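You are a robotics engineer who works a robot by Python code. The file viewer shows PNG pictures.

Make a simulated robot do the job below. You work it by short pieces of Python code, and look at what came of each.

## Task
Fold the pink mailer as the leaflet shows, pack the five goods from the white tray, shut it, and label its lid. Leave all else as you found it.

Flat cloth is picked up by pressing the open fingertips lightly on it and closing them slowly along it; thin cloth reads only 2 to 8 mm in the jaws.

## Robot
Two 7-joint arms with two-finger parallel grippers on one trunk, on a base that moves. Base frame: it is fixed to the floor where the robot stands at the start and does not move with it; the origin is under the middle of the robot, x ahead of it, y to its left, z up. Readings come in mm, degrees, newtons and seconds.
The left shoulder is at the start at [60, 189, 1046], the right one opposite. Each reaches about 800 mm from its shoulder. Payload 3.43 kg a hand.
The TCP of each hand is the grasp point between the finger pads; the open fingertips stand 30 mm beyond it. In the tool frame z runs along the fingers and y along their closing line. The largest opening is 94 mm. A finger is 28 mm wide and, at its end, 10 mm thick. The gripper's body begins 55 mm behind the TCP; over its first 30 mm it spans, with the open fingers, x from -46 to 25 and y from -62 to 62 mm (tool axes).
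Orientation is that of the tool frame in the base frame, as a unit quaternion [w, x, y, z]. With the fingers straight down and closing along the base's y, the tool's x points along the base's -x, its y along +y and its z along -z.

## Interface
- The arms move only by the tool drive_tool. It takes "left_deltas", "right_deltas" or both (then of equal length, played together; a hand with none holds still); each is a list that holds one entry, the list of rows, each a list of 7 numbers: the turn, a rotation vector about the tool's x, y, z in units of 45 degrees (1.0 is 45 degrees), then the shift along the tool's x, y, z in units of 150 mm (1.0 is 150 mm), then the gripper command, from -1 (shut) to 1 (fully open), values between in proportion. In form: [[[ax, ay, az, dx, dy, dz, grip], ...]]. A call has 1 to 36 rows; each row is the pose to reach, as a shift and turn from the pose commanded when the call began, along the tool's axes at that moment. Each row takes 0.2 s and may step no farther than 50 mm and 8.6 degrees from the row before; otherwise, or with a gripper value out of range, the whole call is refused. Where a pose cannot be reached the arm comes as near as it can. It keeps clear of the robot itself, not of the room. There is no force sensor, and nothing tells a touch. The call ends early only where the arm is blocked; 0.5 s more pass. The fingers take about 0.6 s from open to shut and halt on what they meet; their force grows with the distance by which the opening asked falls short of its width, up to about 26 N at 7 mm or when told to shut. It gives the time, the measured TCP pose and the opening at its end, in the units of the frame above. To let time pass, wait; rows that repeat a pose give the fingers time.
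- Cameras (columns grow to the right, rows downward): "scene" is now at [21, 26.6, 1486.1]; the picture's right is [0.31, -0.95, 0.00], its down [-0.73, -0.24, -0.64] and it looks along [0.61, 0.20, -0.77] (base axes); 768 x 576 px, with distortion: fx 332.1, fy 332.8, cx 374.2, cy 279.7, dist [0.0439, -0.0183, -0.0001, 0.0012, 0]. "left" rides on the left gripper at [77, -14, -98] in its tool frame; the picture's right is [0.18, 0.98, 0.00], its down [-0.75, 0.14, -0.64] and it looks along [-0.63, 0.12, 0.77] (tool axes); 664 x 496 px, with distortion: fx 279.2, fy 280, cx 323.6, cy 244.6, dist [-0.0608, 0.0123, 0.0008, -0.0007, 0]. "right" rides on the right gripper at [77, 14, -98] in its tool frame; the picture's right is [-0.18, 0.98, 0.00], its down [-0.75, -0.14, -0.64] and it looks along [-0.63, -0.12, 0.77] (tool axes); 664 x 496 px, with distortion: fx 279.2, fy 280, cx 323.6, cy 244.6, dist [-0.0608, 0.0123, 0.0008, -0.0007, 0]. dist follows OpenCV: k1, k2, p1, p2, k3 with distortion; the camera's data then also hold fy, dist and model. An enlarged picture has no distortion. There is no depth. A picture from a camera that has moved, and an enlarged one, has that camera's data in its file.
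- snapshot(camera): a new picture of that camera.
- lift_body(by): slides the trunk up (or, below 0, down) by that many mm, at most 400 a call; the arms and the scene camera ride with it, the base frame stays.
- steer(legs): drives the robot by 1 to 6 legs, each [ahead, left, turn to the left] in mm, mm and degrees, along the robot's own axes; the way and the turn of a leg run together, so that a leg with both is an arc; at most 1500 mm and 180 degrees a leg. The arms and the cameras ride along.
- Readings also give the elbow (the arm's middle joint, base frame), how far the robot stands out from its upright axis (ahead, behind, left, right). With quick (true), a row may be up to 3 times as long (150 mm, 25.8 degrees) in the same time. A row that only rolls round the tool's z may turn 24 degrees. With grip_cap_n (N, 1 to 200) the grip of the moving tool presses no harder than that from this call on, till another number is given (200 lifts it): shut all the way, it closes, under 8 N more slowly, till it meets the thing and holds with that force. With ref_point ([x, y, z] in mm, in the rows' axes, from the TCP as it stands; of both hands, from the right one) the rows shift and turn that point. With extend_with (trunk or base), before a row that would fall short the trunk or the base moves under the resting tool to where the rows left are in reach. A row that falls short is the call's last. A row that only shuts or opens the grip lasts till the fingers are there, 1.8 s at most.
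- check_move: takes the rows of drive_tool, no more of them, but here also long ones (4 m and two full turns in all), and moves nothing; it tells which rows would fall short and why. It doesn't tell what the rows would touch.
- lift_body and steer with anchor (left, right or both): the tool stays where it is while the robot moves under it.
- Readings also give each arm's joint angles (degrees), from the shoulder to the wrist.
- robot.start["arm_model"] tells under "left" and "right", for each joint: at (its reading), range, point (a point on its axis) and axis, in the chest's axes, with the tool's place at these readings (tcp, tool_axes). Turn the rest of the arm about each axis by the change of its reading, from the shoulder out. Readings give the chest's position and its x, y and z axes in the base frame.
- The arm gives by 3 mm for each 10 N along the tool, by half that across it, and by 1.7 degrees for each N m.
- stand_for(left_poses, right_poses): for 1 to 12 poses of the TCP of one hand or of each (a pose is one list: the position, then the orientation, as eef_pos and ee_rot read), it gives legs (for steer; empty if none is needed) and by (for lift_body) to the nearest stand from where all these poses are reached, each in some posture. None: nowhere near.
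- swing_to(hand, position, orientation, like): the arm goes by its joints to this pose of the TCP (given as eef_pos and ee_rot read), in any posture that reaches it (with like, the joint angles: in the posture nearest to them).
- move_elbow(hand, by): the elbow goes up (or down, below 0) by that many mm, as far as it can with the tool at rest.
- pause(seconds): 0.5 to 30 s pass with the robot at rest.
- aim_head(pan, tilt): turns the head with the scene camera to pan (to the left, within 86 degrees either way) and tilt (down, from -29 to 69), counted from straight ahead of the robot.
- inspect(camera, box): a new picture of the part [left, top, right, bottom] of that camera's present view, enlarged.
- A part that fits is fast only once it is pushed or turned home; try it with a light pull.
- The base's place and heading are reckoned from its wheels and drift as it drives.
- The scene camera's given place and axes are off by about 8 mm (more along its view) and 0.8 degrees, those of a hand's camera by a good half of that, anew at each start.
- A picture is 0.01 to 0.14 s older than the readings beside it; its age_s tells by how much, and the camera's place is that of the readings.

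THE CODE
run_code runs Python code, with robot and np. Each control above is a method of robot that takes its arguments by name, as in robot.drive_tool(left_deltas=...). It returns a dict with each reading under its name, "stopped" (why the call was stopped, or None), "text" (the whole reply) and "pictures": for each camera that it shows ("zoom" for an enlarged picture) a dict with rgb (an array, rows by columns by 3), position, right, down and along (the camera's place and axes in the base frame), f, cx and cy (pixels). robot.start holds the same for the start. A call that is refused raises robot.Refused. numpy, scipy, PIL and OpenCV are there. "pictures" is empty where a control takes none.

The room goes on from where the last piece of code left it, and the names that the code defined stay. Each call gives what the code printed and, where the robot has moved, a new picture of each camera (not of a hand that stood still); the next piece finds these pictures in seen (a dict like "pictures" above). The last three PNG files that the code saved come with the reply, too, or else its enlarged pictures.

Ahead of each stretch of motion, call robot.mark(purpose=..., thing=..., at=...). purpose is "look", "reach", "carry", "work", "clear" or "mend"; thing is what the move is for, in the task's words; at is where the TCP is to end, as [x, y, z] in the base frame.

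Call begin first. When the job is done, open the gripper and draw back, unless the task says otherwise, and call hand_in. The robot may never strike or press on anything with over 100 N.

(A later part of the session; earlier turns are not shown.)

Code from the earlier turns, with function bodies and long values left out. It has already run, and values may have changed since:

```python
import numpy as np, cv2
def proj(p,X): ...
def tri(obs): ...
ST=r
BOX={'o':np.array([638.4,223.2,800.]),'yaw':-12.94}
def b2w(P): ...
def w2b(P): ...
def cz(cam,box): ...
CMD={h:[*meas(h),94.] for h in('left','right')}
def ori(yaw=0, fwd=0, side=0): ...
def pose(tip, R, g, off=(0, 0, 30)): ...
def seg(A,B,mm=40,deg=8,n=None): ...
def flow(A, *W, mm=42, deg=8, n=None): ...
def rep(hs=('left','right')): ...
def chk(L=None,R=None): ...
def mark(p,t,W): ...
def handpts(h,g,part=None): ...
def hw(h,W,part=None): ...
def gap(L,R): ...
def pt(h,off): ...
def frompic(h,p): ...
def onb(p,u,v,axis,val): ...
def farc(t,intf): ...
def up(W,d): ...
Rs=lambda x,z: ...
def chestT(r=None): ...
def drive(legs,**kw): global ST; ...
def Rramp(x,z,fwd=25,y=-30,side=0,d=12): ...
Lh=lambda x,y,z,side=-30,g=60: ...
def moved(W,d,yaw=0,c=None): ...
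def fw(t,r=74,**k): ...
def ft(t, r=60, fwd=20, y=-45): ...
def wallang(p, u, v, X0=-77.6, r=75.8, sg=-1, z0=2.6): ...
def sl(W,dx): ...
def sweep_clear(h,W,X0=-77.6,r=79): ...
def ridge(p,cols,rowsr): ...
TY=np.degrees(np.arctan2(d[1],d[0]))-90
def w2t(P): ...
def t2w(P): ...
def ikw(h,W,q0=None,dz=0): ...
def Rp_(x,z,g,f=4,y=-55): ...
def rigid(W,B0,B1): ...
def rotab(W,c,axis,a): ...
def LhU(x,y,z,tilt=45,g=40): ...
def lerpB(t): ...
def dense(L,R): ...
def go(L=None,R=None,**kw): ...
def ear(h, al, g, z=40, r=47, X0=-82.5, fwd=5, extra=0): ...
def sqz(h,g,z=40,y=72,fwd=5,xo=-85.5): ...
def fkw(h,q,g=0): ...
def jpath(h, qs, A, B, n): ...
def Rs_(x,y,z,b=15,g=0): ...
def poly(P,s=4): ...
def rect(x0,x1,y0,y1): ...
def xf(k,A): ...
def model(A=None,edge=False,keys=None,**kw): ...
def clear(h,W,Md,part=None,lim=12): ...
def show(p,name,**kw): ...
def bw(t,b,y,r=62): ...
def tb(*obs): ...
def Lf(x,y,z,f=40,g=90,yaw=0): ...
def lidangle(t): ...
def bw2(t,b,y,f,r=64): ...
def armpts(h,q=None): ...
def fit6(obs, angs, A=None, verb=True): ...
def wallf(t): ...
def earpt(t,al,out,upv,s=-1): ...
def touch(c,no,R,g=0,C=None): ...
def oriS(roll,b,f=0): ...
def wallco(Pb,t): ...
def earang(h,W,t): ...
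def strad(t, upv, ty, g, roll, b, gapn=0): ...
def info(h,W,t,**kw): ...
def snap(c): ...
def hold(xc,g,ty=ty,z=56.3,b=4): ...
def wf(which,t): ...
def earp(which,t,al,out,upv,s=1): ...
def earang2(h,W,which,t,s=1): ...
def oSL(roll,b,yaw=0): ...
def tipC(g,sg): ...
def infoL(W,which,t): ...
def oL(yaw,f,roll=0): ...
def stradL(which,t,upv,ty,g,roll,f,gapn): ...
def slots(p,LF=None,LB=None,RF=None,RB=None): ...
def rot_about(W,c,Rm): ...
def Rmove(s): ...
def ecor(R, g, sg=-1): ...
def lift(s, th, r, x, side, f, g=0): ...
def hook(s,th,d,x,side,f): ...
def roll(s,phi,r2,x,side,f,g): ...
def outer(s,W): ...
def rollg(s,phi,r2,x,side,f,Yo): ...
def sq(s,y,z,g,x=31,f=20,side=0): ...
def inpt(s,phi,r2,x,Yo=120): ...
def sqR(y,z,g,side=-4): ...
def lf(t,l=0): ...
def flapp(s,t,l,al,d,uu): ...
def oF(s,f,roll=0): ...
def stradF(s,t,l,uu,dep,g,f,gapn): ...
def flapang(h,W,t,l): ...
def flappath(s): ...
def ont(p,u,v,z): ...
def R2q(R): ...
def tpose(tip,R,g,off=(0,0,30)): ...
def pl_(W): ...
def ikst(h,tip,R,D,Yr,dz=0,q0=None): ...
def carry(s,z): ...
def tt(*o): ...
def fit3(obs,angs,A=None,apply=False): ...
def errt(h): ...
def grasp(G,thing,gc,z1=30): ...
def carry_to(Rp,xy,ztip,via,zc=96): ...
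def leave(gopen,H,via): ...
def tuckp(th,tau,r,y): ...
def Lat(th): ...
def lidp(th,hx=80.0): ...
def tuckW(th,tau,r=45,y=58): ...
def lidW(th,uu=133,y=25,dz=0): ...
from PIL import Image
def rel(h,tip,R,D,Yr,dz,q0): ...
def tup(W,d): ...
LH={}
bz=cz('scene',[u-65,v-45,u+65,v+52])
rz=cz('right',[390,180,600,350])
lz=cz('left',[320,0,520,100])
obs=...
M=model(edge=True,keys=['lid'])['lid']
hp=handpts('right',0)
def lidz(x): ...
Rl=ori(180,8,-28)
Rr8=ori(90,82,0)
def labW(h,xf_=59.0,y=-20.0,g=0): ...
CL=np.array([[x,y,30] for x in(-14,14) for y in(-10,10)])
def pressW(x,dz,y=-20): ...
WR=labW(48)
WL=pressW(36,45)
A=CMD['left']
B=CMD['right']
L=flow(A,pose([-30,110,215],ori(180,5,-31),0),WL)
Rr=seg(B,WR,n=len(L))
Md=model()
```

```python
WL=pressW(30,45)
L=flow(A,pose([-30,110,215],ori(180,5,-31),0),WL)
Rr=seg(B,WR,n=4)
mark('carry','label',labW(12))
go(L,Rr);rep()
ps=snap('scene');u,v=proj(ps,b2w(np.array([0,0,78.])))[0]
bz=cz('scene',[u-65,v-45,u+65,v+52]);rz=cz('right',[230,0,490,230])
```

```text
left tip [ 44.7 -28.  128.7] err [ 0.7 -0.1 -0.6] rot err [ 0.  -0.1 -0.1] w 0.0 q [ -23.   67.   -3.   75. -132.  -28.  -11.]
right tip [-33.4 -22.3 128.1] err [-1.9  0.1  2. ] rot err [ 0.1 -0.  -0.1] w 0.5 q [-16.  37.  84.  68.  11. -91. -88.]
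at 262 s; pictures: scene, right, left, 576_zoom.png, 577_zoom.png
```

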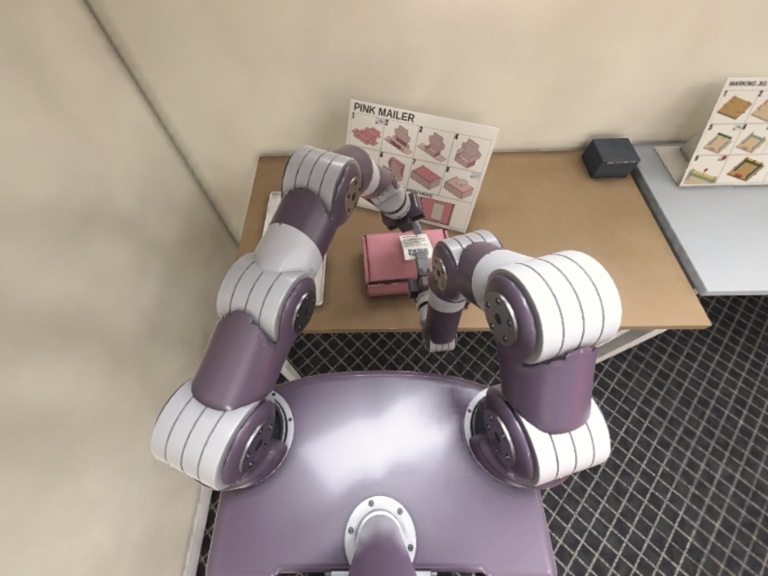

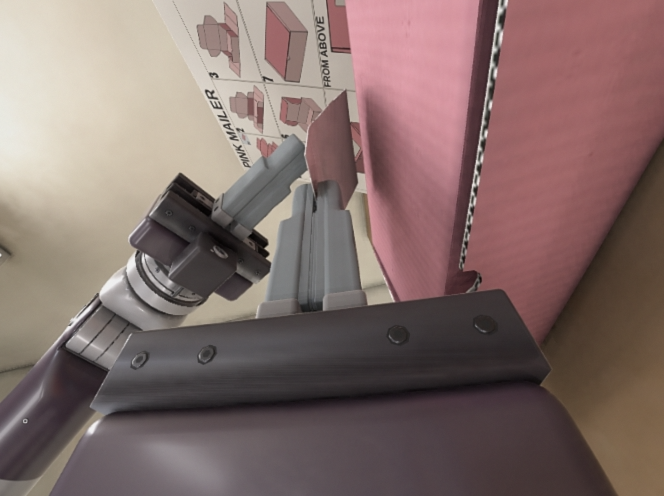

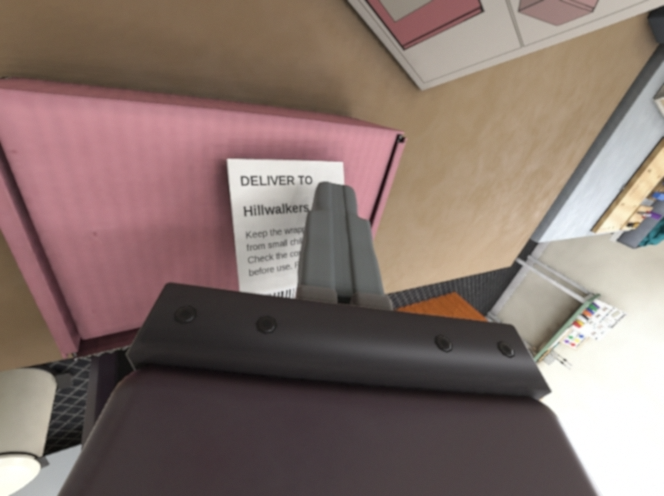

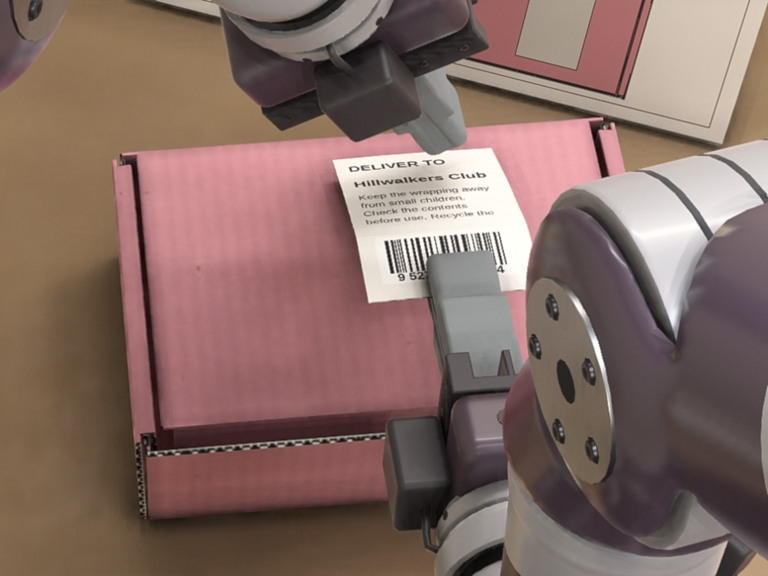

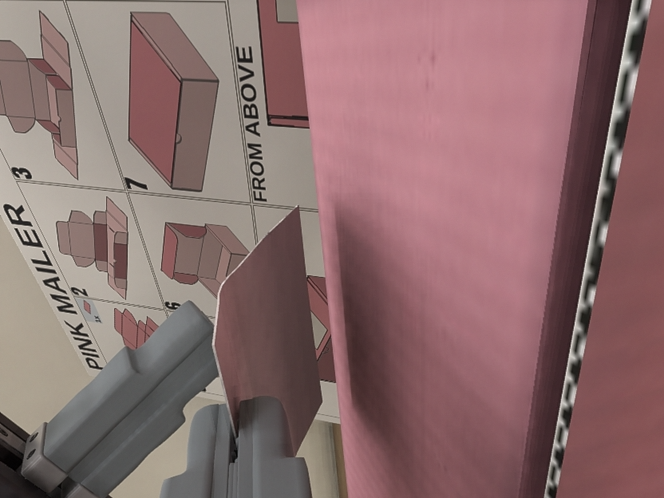

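```python
pl=snap('left')
for nm,o in[('FarL',[(bz,333,160),(rz,322,398),(pl,227,158.5)]),('FarR',[(bz,491,148),(rz,298,206),(pl,343.5,162.5)]),('backR',[(bz,603,117),(pl,404,132)]),('lidFL',[(bz,163,429),(pl,81,340)])]:
    X,e_=tri(o);print(nm,w2b(X).round(1),e_)
print(onb(bz,119,154,2,77.3).round(1),onb(bz,603,117,2,77.3).round(1),onb(bz,163,429,2,74.5).round(1))
print(pt('right',LH['FarL']).round(1),pt('right',LH['FarR']).round(1))
```

```text
FarL [56.9 17.5 89.7] [1.1, 1.8, 1.0]
FarR [ 56.3 -57.7  90.5] [1.0, 0.5, 1.1]
backR [  78.6 -117.3   79.3] [0.6, 0.6]
lidFL [-73.1 111.   75.3] [0.5, 0.5]
[ 79.4 119.3  77.3] [  79.6 -117.5   77.3] [-72.8 110.6  74.5]
[58.  17.4 87.9] [ 56.6 -58.3  88.8]
at 262 s; pictures: none, as the robot has not moved
```

```python
er=errt('right');el=errt('left')
def cmp_(W,e): return [W[0]-e,W[1],W[2]]
Rr=[cmp_(labW(h),er) for h in(42,37,30,23,17,13)]
L=[cmp_(pressW(30,dz),el) for dz in(42,38,32,26,20,14,7,2,-2,-2.5,-2.5)]
mark('work','label',pressW(30,0))
go(L,Rr);rep()
bz=cz('scene',[u-65,v-45,u+65,v+52]);rz=cz('right',[230,0,490,230])
```

```text
left tip [ 43.9 -28.9  85.1] err [ 0.7 -1.1  2.6] rot err [-0.1 -0.3 -0. ] w 0.0 q [ -23.   72.   -1.   71. -128.  -26.  -16.]
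right tip [-39.3 -22.3  88.2] err [-1.   0.3 -0.9] rot err [ 0.1 -0.  -0.1] w 0.5 q [-16.  48.  82.  60.  11. -92. -88.]
at 265 s; pictures: scene, right, left, 581_zoom.png, 582_zoom.png
```

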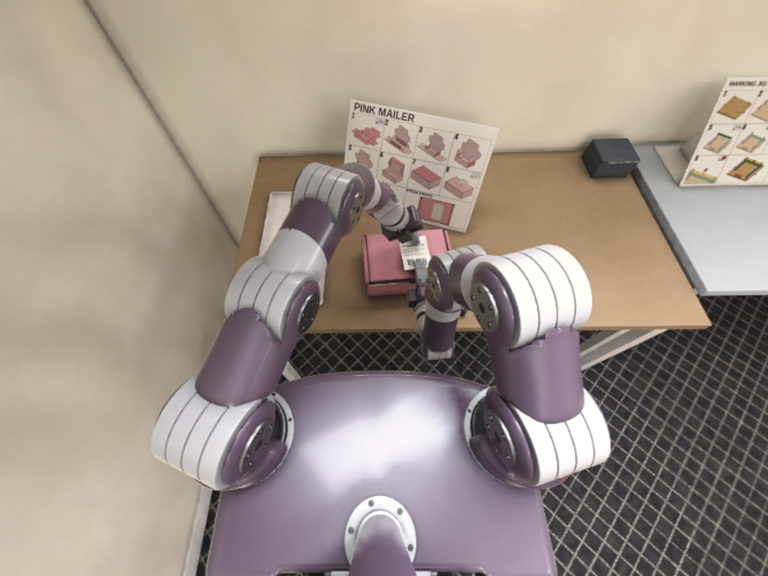

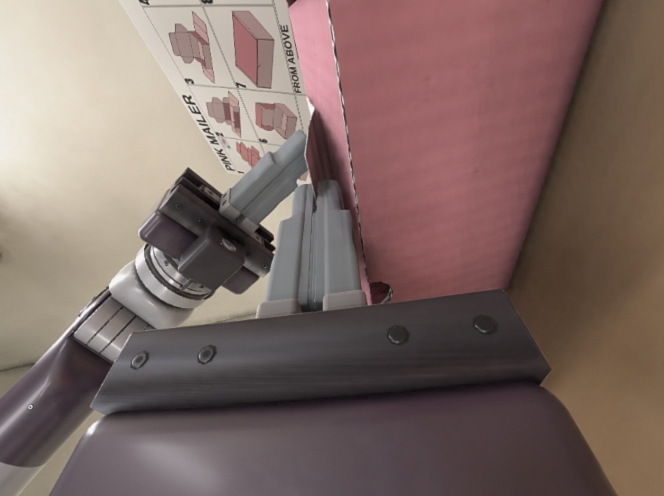

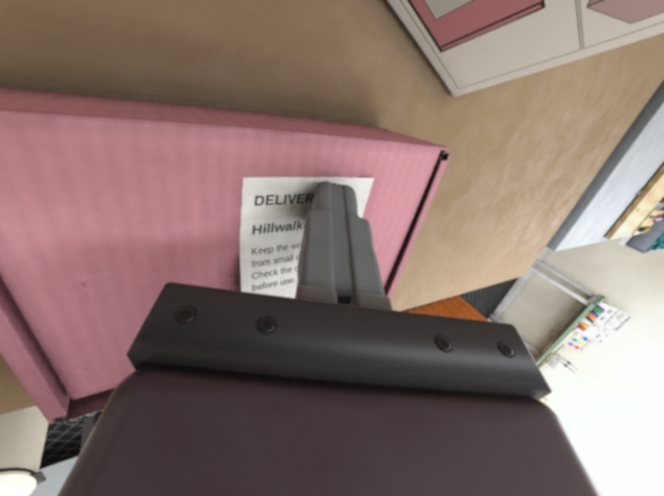

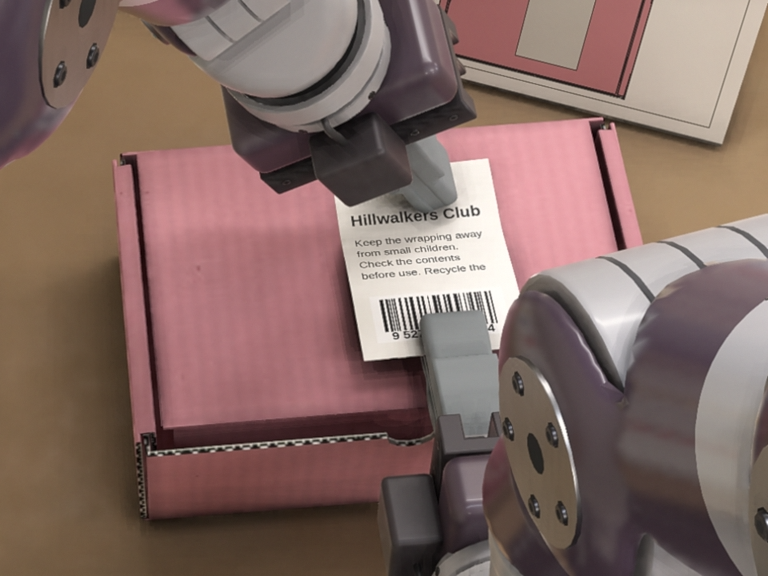

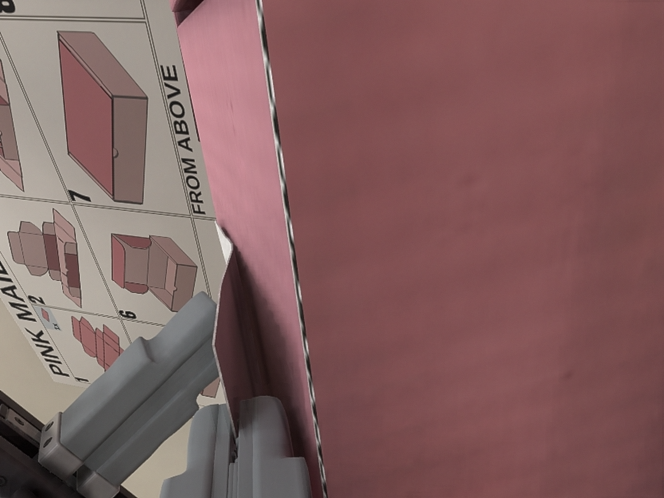

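```python
A=CMD['right']
W1=up([A[0],A[1],8],[0,0,5])
W2=up(W1,[-28,0,4]);W3=up([W2[0],W2[1],8],[-50,-15,30])
mark('clear','label',W3)
go(R=[up([A[0],A[1],4],[0,0,3]),W1]+seg(W1,W2,14)+seg(W2,W3,30));rep()
bz=cz('scene',[u-65,v-45,u+65,v+52]);rz=cz('right',[280,0,500,200])
```

```text
left tip [ 44.1 -28.6  85. ] err [ 0.9 -0.7  2.5] rot err [-0.1 -0.3 -0. ] w 0.0 q [ -23.   73.   -2.   71. -128.  -26.  -16.]
right tip [-117.8  -36.1  126.2] err [-1.5  1.5 -1.9] rot err [ 0.2  0.1 -0.1] w 8.4 q [ -17.   34.   93.   75.   12. -104.  -85.]
at 267 s; pictures: scene, right, 585_zoom.png, 586_zoom.png
```

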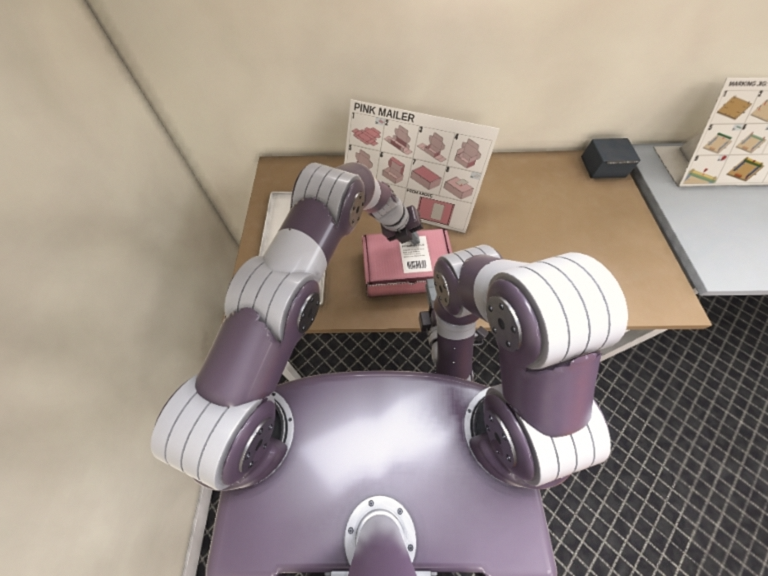

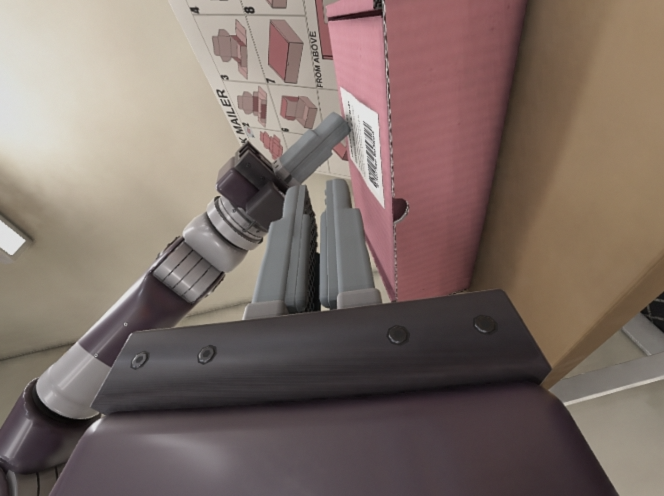

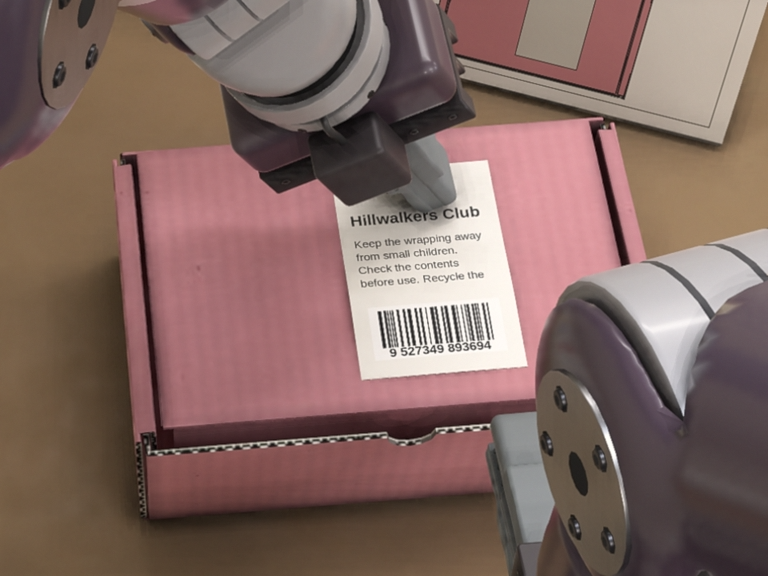

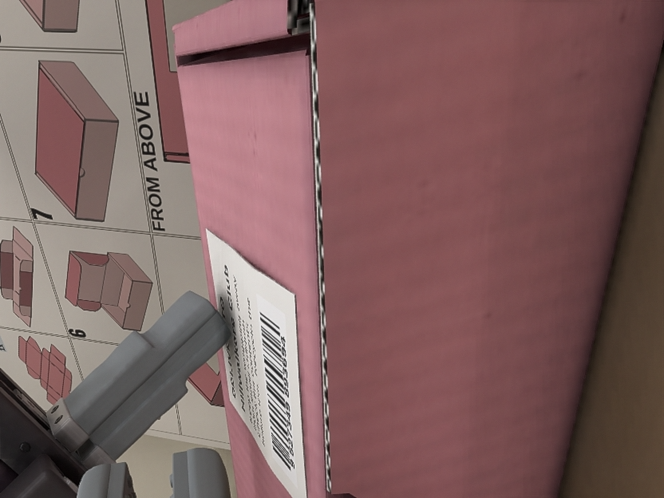

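```python
r2=cz('right',[335,80,395,130])
for a in[(206,229),(236,249),(254,268),(294,293)]: print(onb(rz,*a,1,-58).round(1))
print([onb(bz,*a,2,z).round(1).tolist() for a,z in[((486,160),78.4),((527,366),75.4),((361,380),75.4)]])
```

```text
[ 61.3 -58.   77.7]
[ 14.6 -58.   75.6]
[-16.5 -58.   76.7]
[-52.5 -58.   74.2]
[[58.2, -56.2, 78.4], [-56.1, -56.6, 75.4], [-56.5, 19.3, 75.4]]
at 267 s; pictures: 588_zoom.png
```

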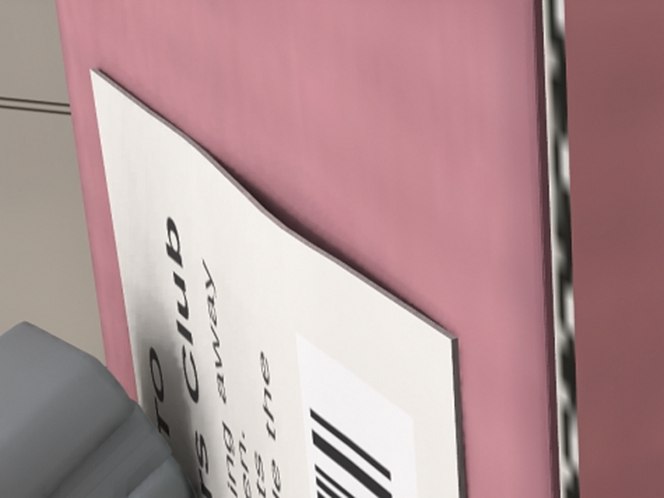

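```python
def dab(x,first=False): return [cmp_(pressW(x,dz),el) for dz in(5,-1,-3,-3,-3)]
L=[cmp_(pressW(30,5),el)]+dab(-4)+[cmp_(pressW(-4,5),el)]+dab(-38)
A=CMD['right'];WR=pose([-80,-190,190],ori(90,65,0),94)
Rr=flow(A,WR,mm=30)
print(gap(L,Rr));chk(L,Rr)
print([clear('right',w,model(),lim=40) for w in Rr])
```

```text
[ 96.  63.  77.  99. 122. 146. 143. 139. 141. 141. 141. 141.]
12 rows: every row is in reach
[{}, {}, {}, {}, {}, {}]
at 267 s; pictures: scene
```

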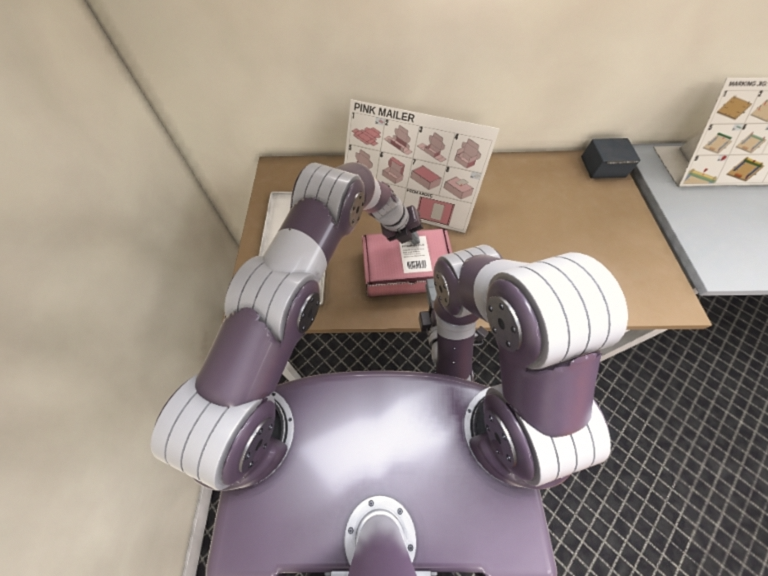

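```python
def hop(x0,x1): return [cmp_(pressW(x,dz),el) for x,dz in((x0,7),((x0+x1)/2,11),(x1,7),(x1,0),(x1,-3),(x1,-3),(x1,-3))]
L=hop(30,-4)+hop(-4,-38)
g_=gap(L,None);print(g_)
assert g_.min()>20
mark('work','label',pressW(-38,0))
go(L=L[:7]);rep(('left',))
go(L=L[7:]);rep(('left',))
r2=cz('right',[335,80,395,130]);bz=cz('scene',[u-65,v-45,u+65,v+52])
```

```text
[105.  90.  73.  71.  70.  70.  70.  73.  60.  44.  40.  39.  39.  39.]
left tip [ 11.2 -28.3  83.4] err [ 1.9 -0.4  2.2] rot err [-0.  -0.4 -0. ] w 0.0 q [ -24.   66.    4.   78. -115.  -22.  -28.]
left tip [-23.6 -26.9  82.5] err [1.2 1.  2.2] rot err [-0.1 -0.3 -0. ] w 0.0 q [ -27.   59.   12.   83. -100.  -19.  -42.]
at 270 s; pictures: scene, left, 593_zoom.png, 594_zoom.png
```

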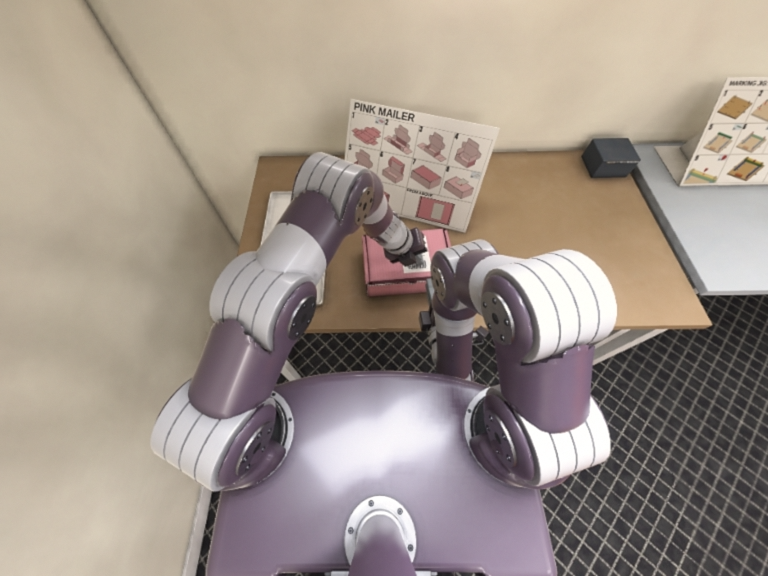

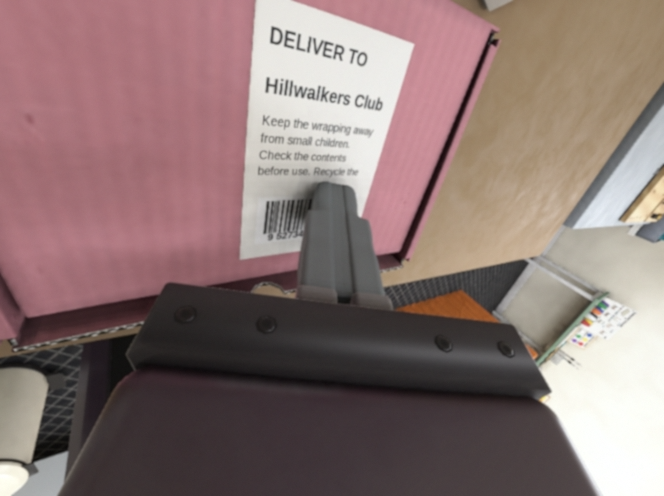

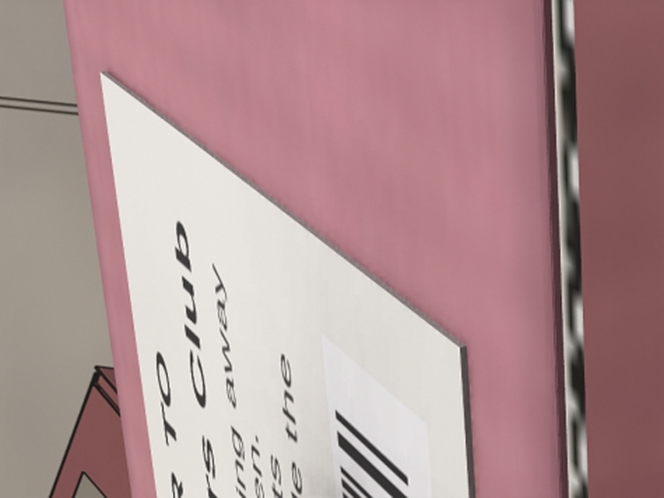

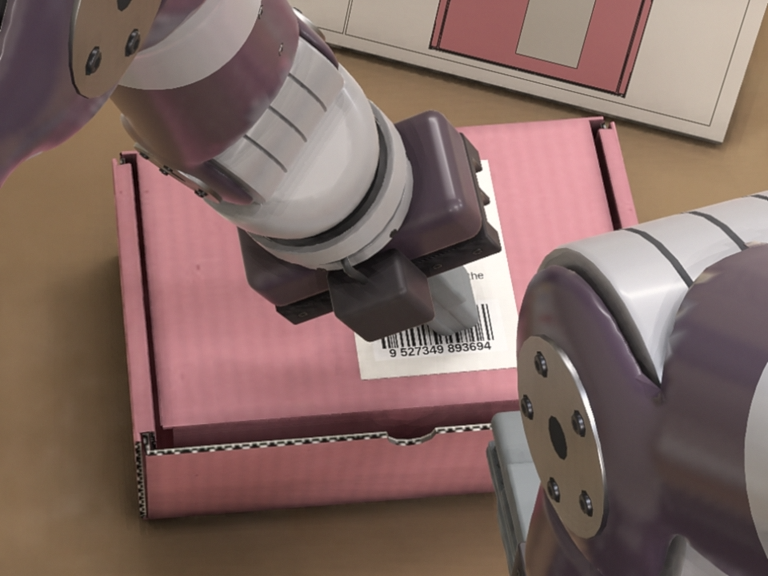

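```python
A=CMD['left'];WL=pose([-60,210,225],ori(180,5,-32),94)
L=flow(A,up(A,[0,4,30]),up([A[0],A[1],20],[0,45,85]),WL,mm=38)
print(gap(L,None));mark('clear','label',WL)
go(L=L);rep(('left',))
r2=cz('right',[335,80,410,215]);bz=cz('scene',[u-65,v-45,u+65,v+52])
```

```text
[ 62.  77.  85.  98. 116. 138. 163. 184. 204.]
left tip [-56.9 210.9 226.2] err [3.  0.9 1.2] rot err [-0.  -0.1  0.1] w 93.5 q [   8.   29.   12.  112. -122.  -39.  -52.]
at 272 s; pictures: scene, left, 597_zoom.png, 598_zoom.png
```

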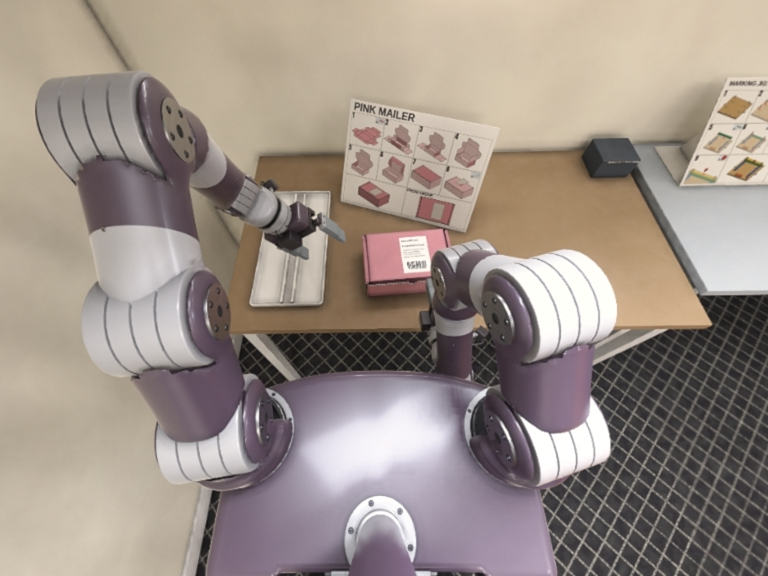

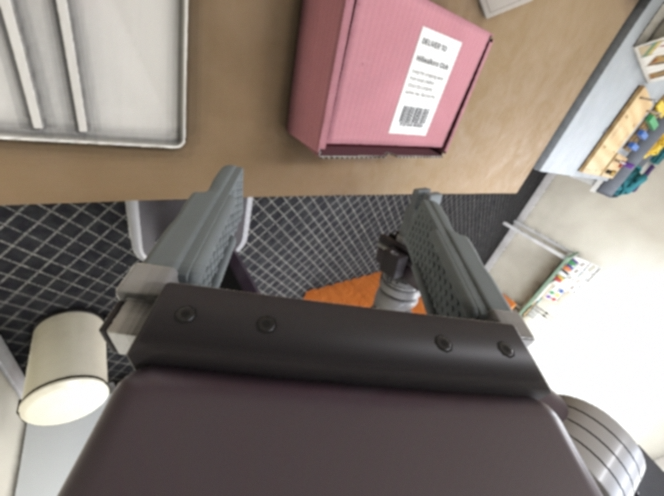

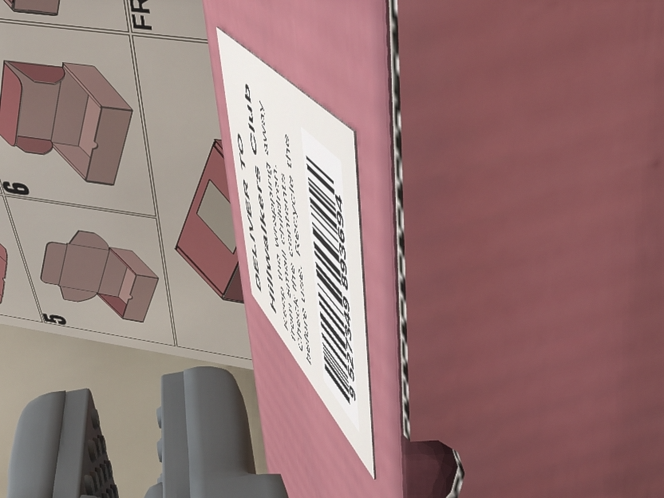

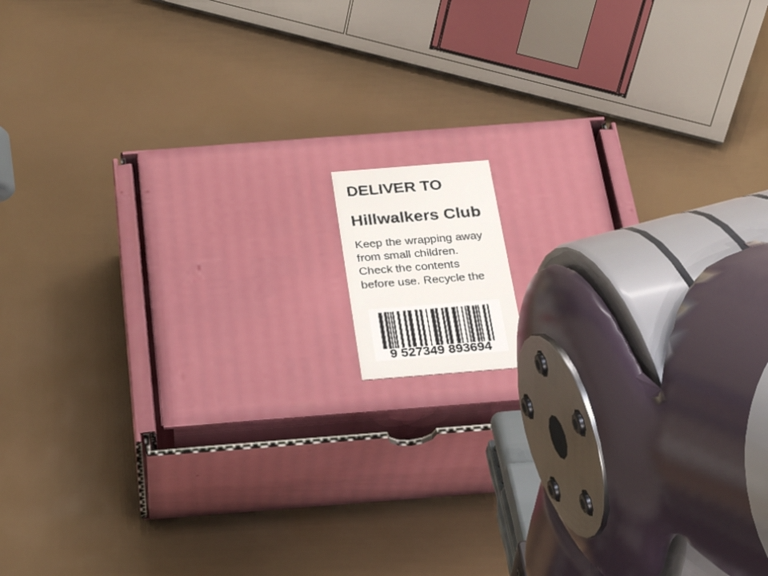

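```python
A=CMD['right'];WR=pose([-85,-220,195],ori(90,65,0),94)
Rr=flow(A,WR,mm=38)
mark('clear','pink mailer',WR)
go(R=Rr);rep()
ps=snap('scene');u,v=proj(ps,b2w(np.array([0,0,78.])))[0]
bz=cz('scene',[u-65,v-45,u+65,v+52]);lz=cz('left',[275,0,505,172]);tz=cz('scene',[215,85,720,345])
```

```text
left tip [-57.3 211.  226.3] err [2.6 0.9 1.4] rot err [ 0.1 -0.1  0.1] w 93.5 q [   8.   29.   12.  112. -122.  -39.  -52.]
right tip [ -88.9 -219.7  196.5] err [-3.9  0.1  1.5] rot err [ 0.2 -0.   0.3] w 94.0 q [ 38.  14.  64. 102. -43. -66. -90.]
at 274 s; pictures: scene, right, 602_zoom.png, 603_zoom.png, 604_zoom.png
```

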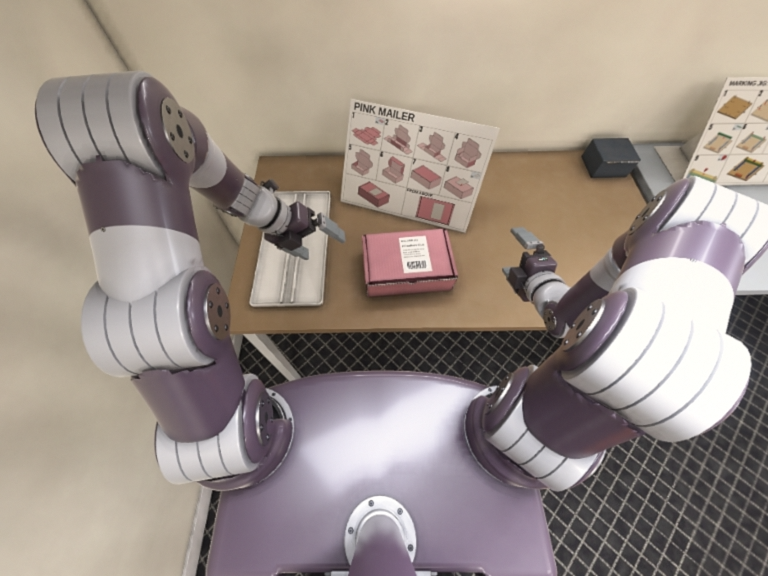

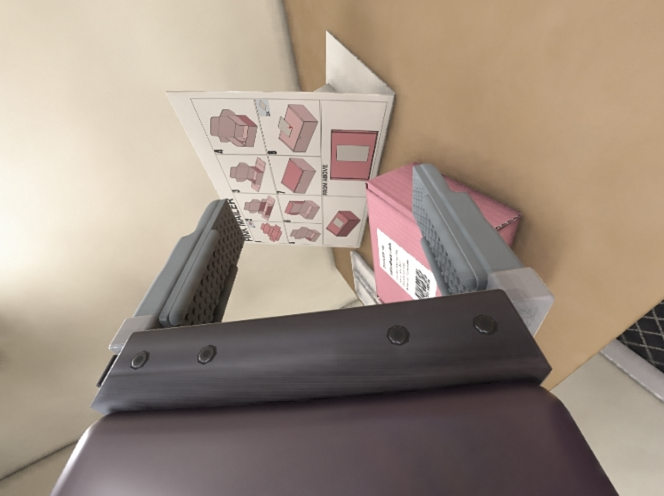

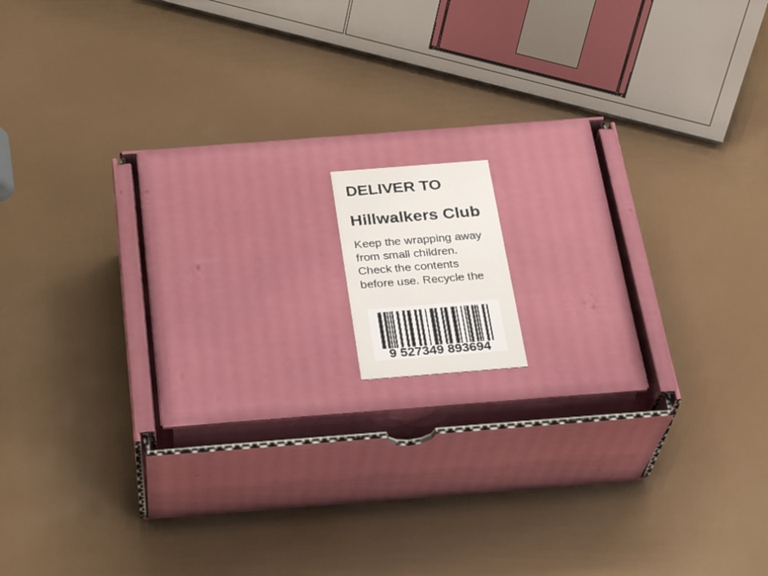

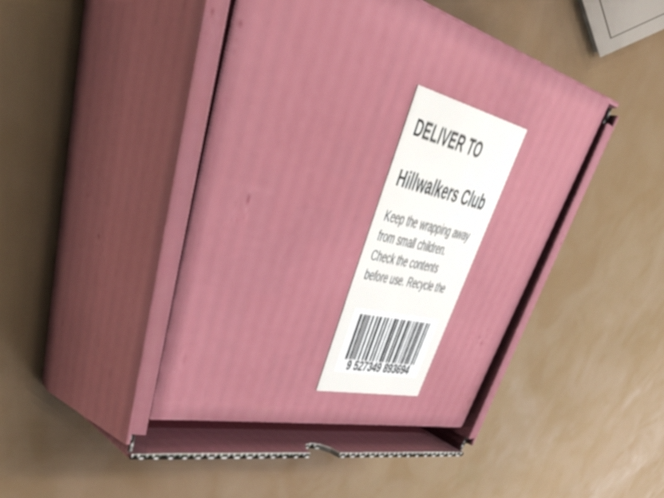

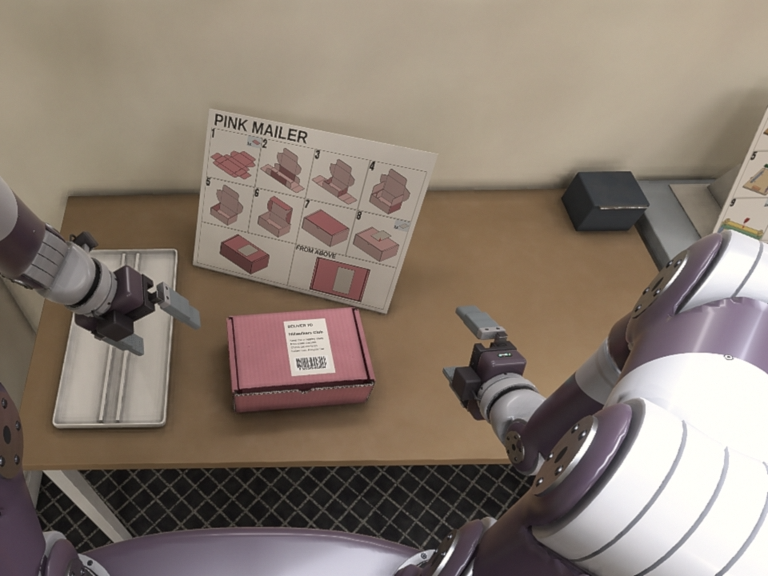

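```python
Lb=np.array([onb(bz,*a,2,z) for a,z in[((331,172),78.4),((487,160),78.4),((527,366),75.4),((361,380),75.4)]]);print(Lb.round(1),Lb.mean(0).round(1))
print('wall bottom',onb(bz,147,517,2,0).round(1),onb(bz,645,477,2,0).round(1),'top',onb(bz,146,455,2,77).round(1),onb(bz,672,413,2,77).round(1))
for a,b in[((163,429),(149,420)),((647,390),(464,426)),((146,453),(131,456)),((603,117),(619,104))]:
    X,e_=tri([(bz,*a),(lz,*b)]);print(w2b(X).round(1),e_)
print(onb(lz,45,381,2,0).round(1))
```

```text
[[ 57.   19.3  78.4]
 [ 57.1 -56.2  78.4]
 [-57.  -56.1  75.4]
 [-57.4  19.8  75.4]] [ -0.1 -18.3  76.9]
wall bottom [-79.6 120.4   0. ] [ -80.2 -120.4    0. ] top [-87.7 119.5  77. ] [ -88.1 -115.8   77. ]
[-72.7 110.4  73.3] [0.7, 0.7]
[ -72.2 -108.9   73.9] [1.4, 1.4]
[-86.5 119.   77.4] [0.7, 0.7]
[  78.1 -116.8   78.1] [0.3, 0.3]
[-78.2 121.    0. ]
at 274 s; pictures: none, as the robot has not moved
```

Request:
hand_in()

```text
Handed in.
```

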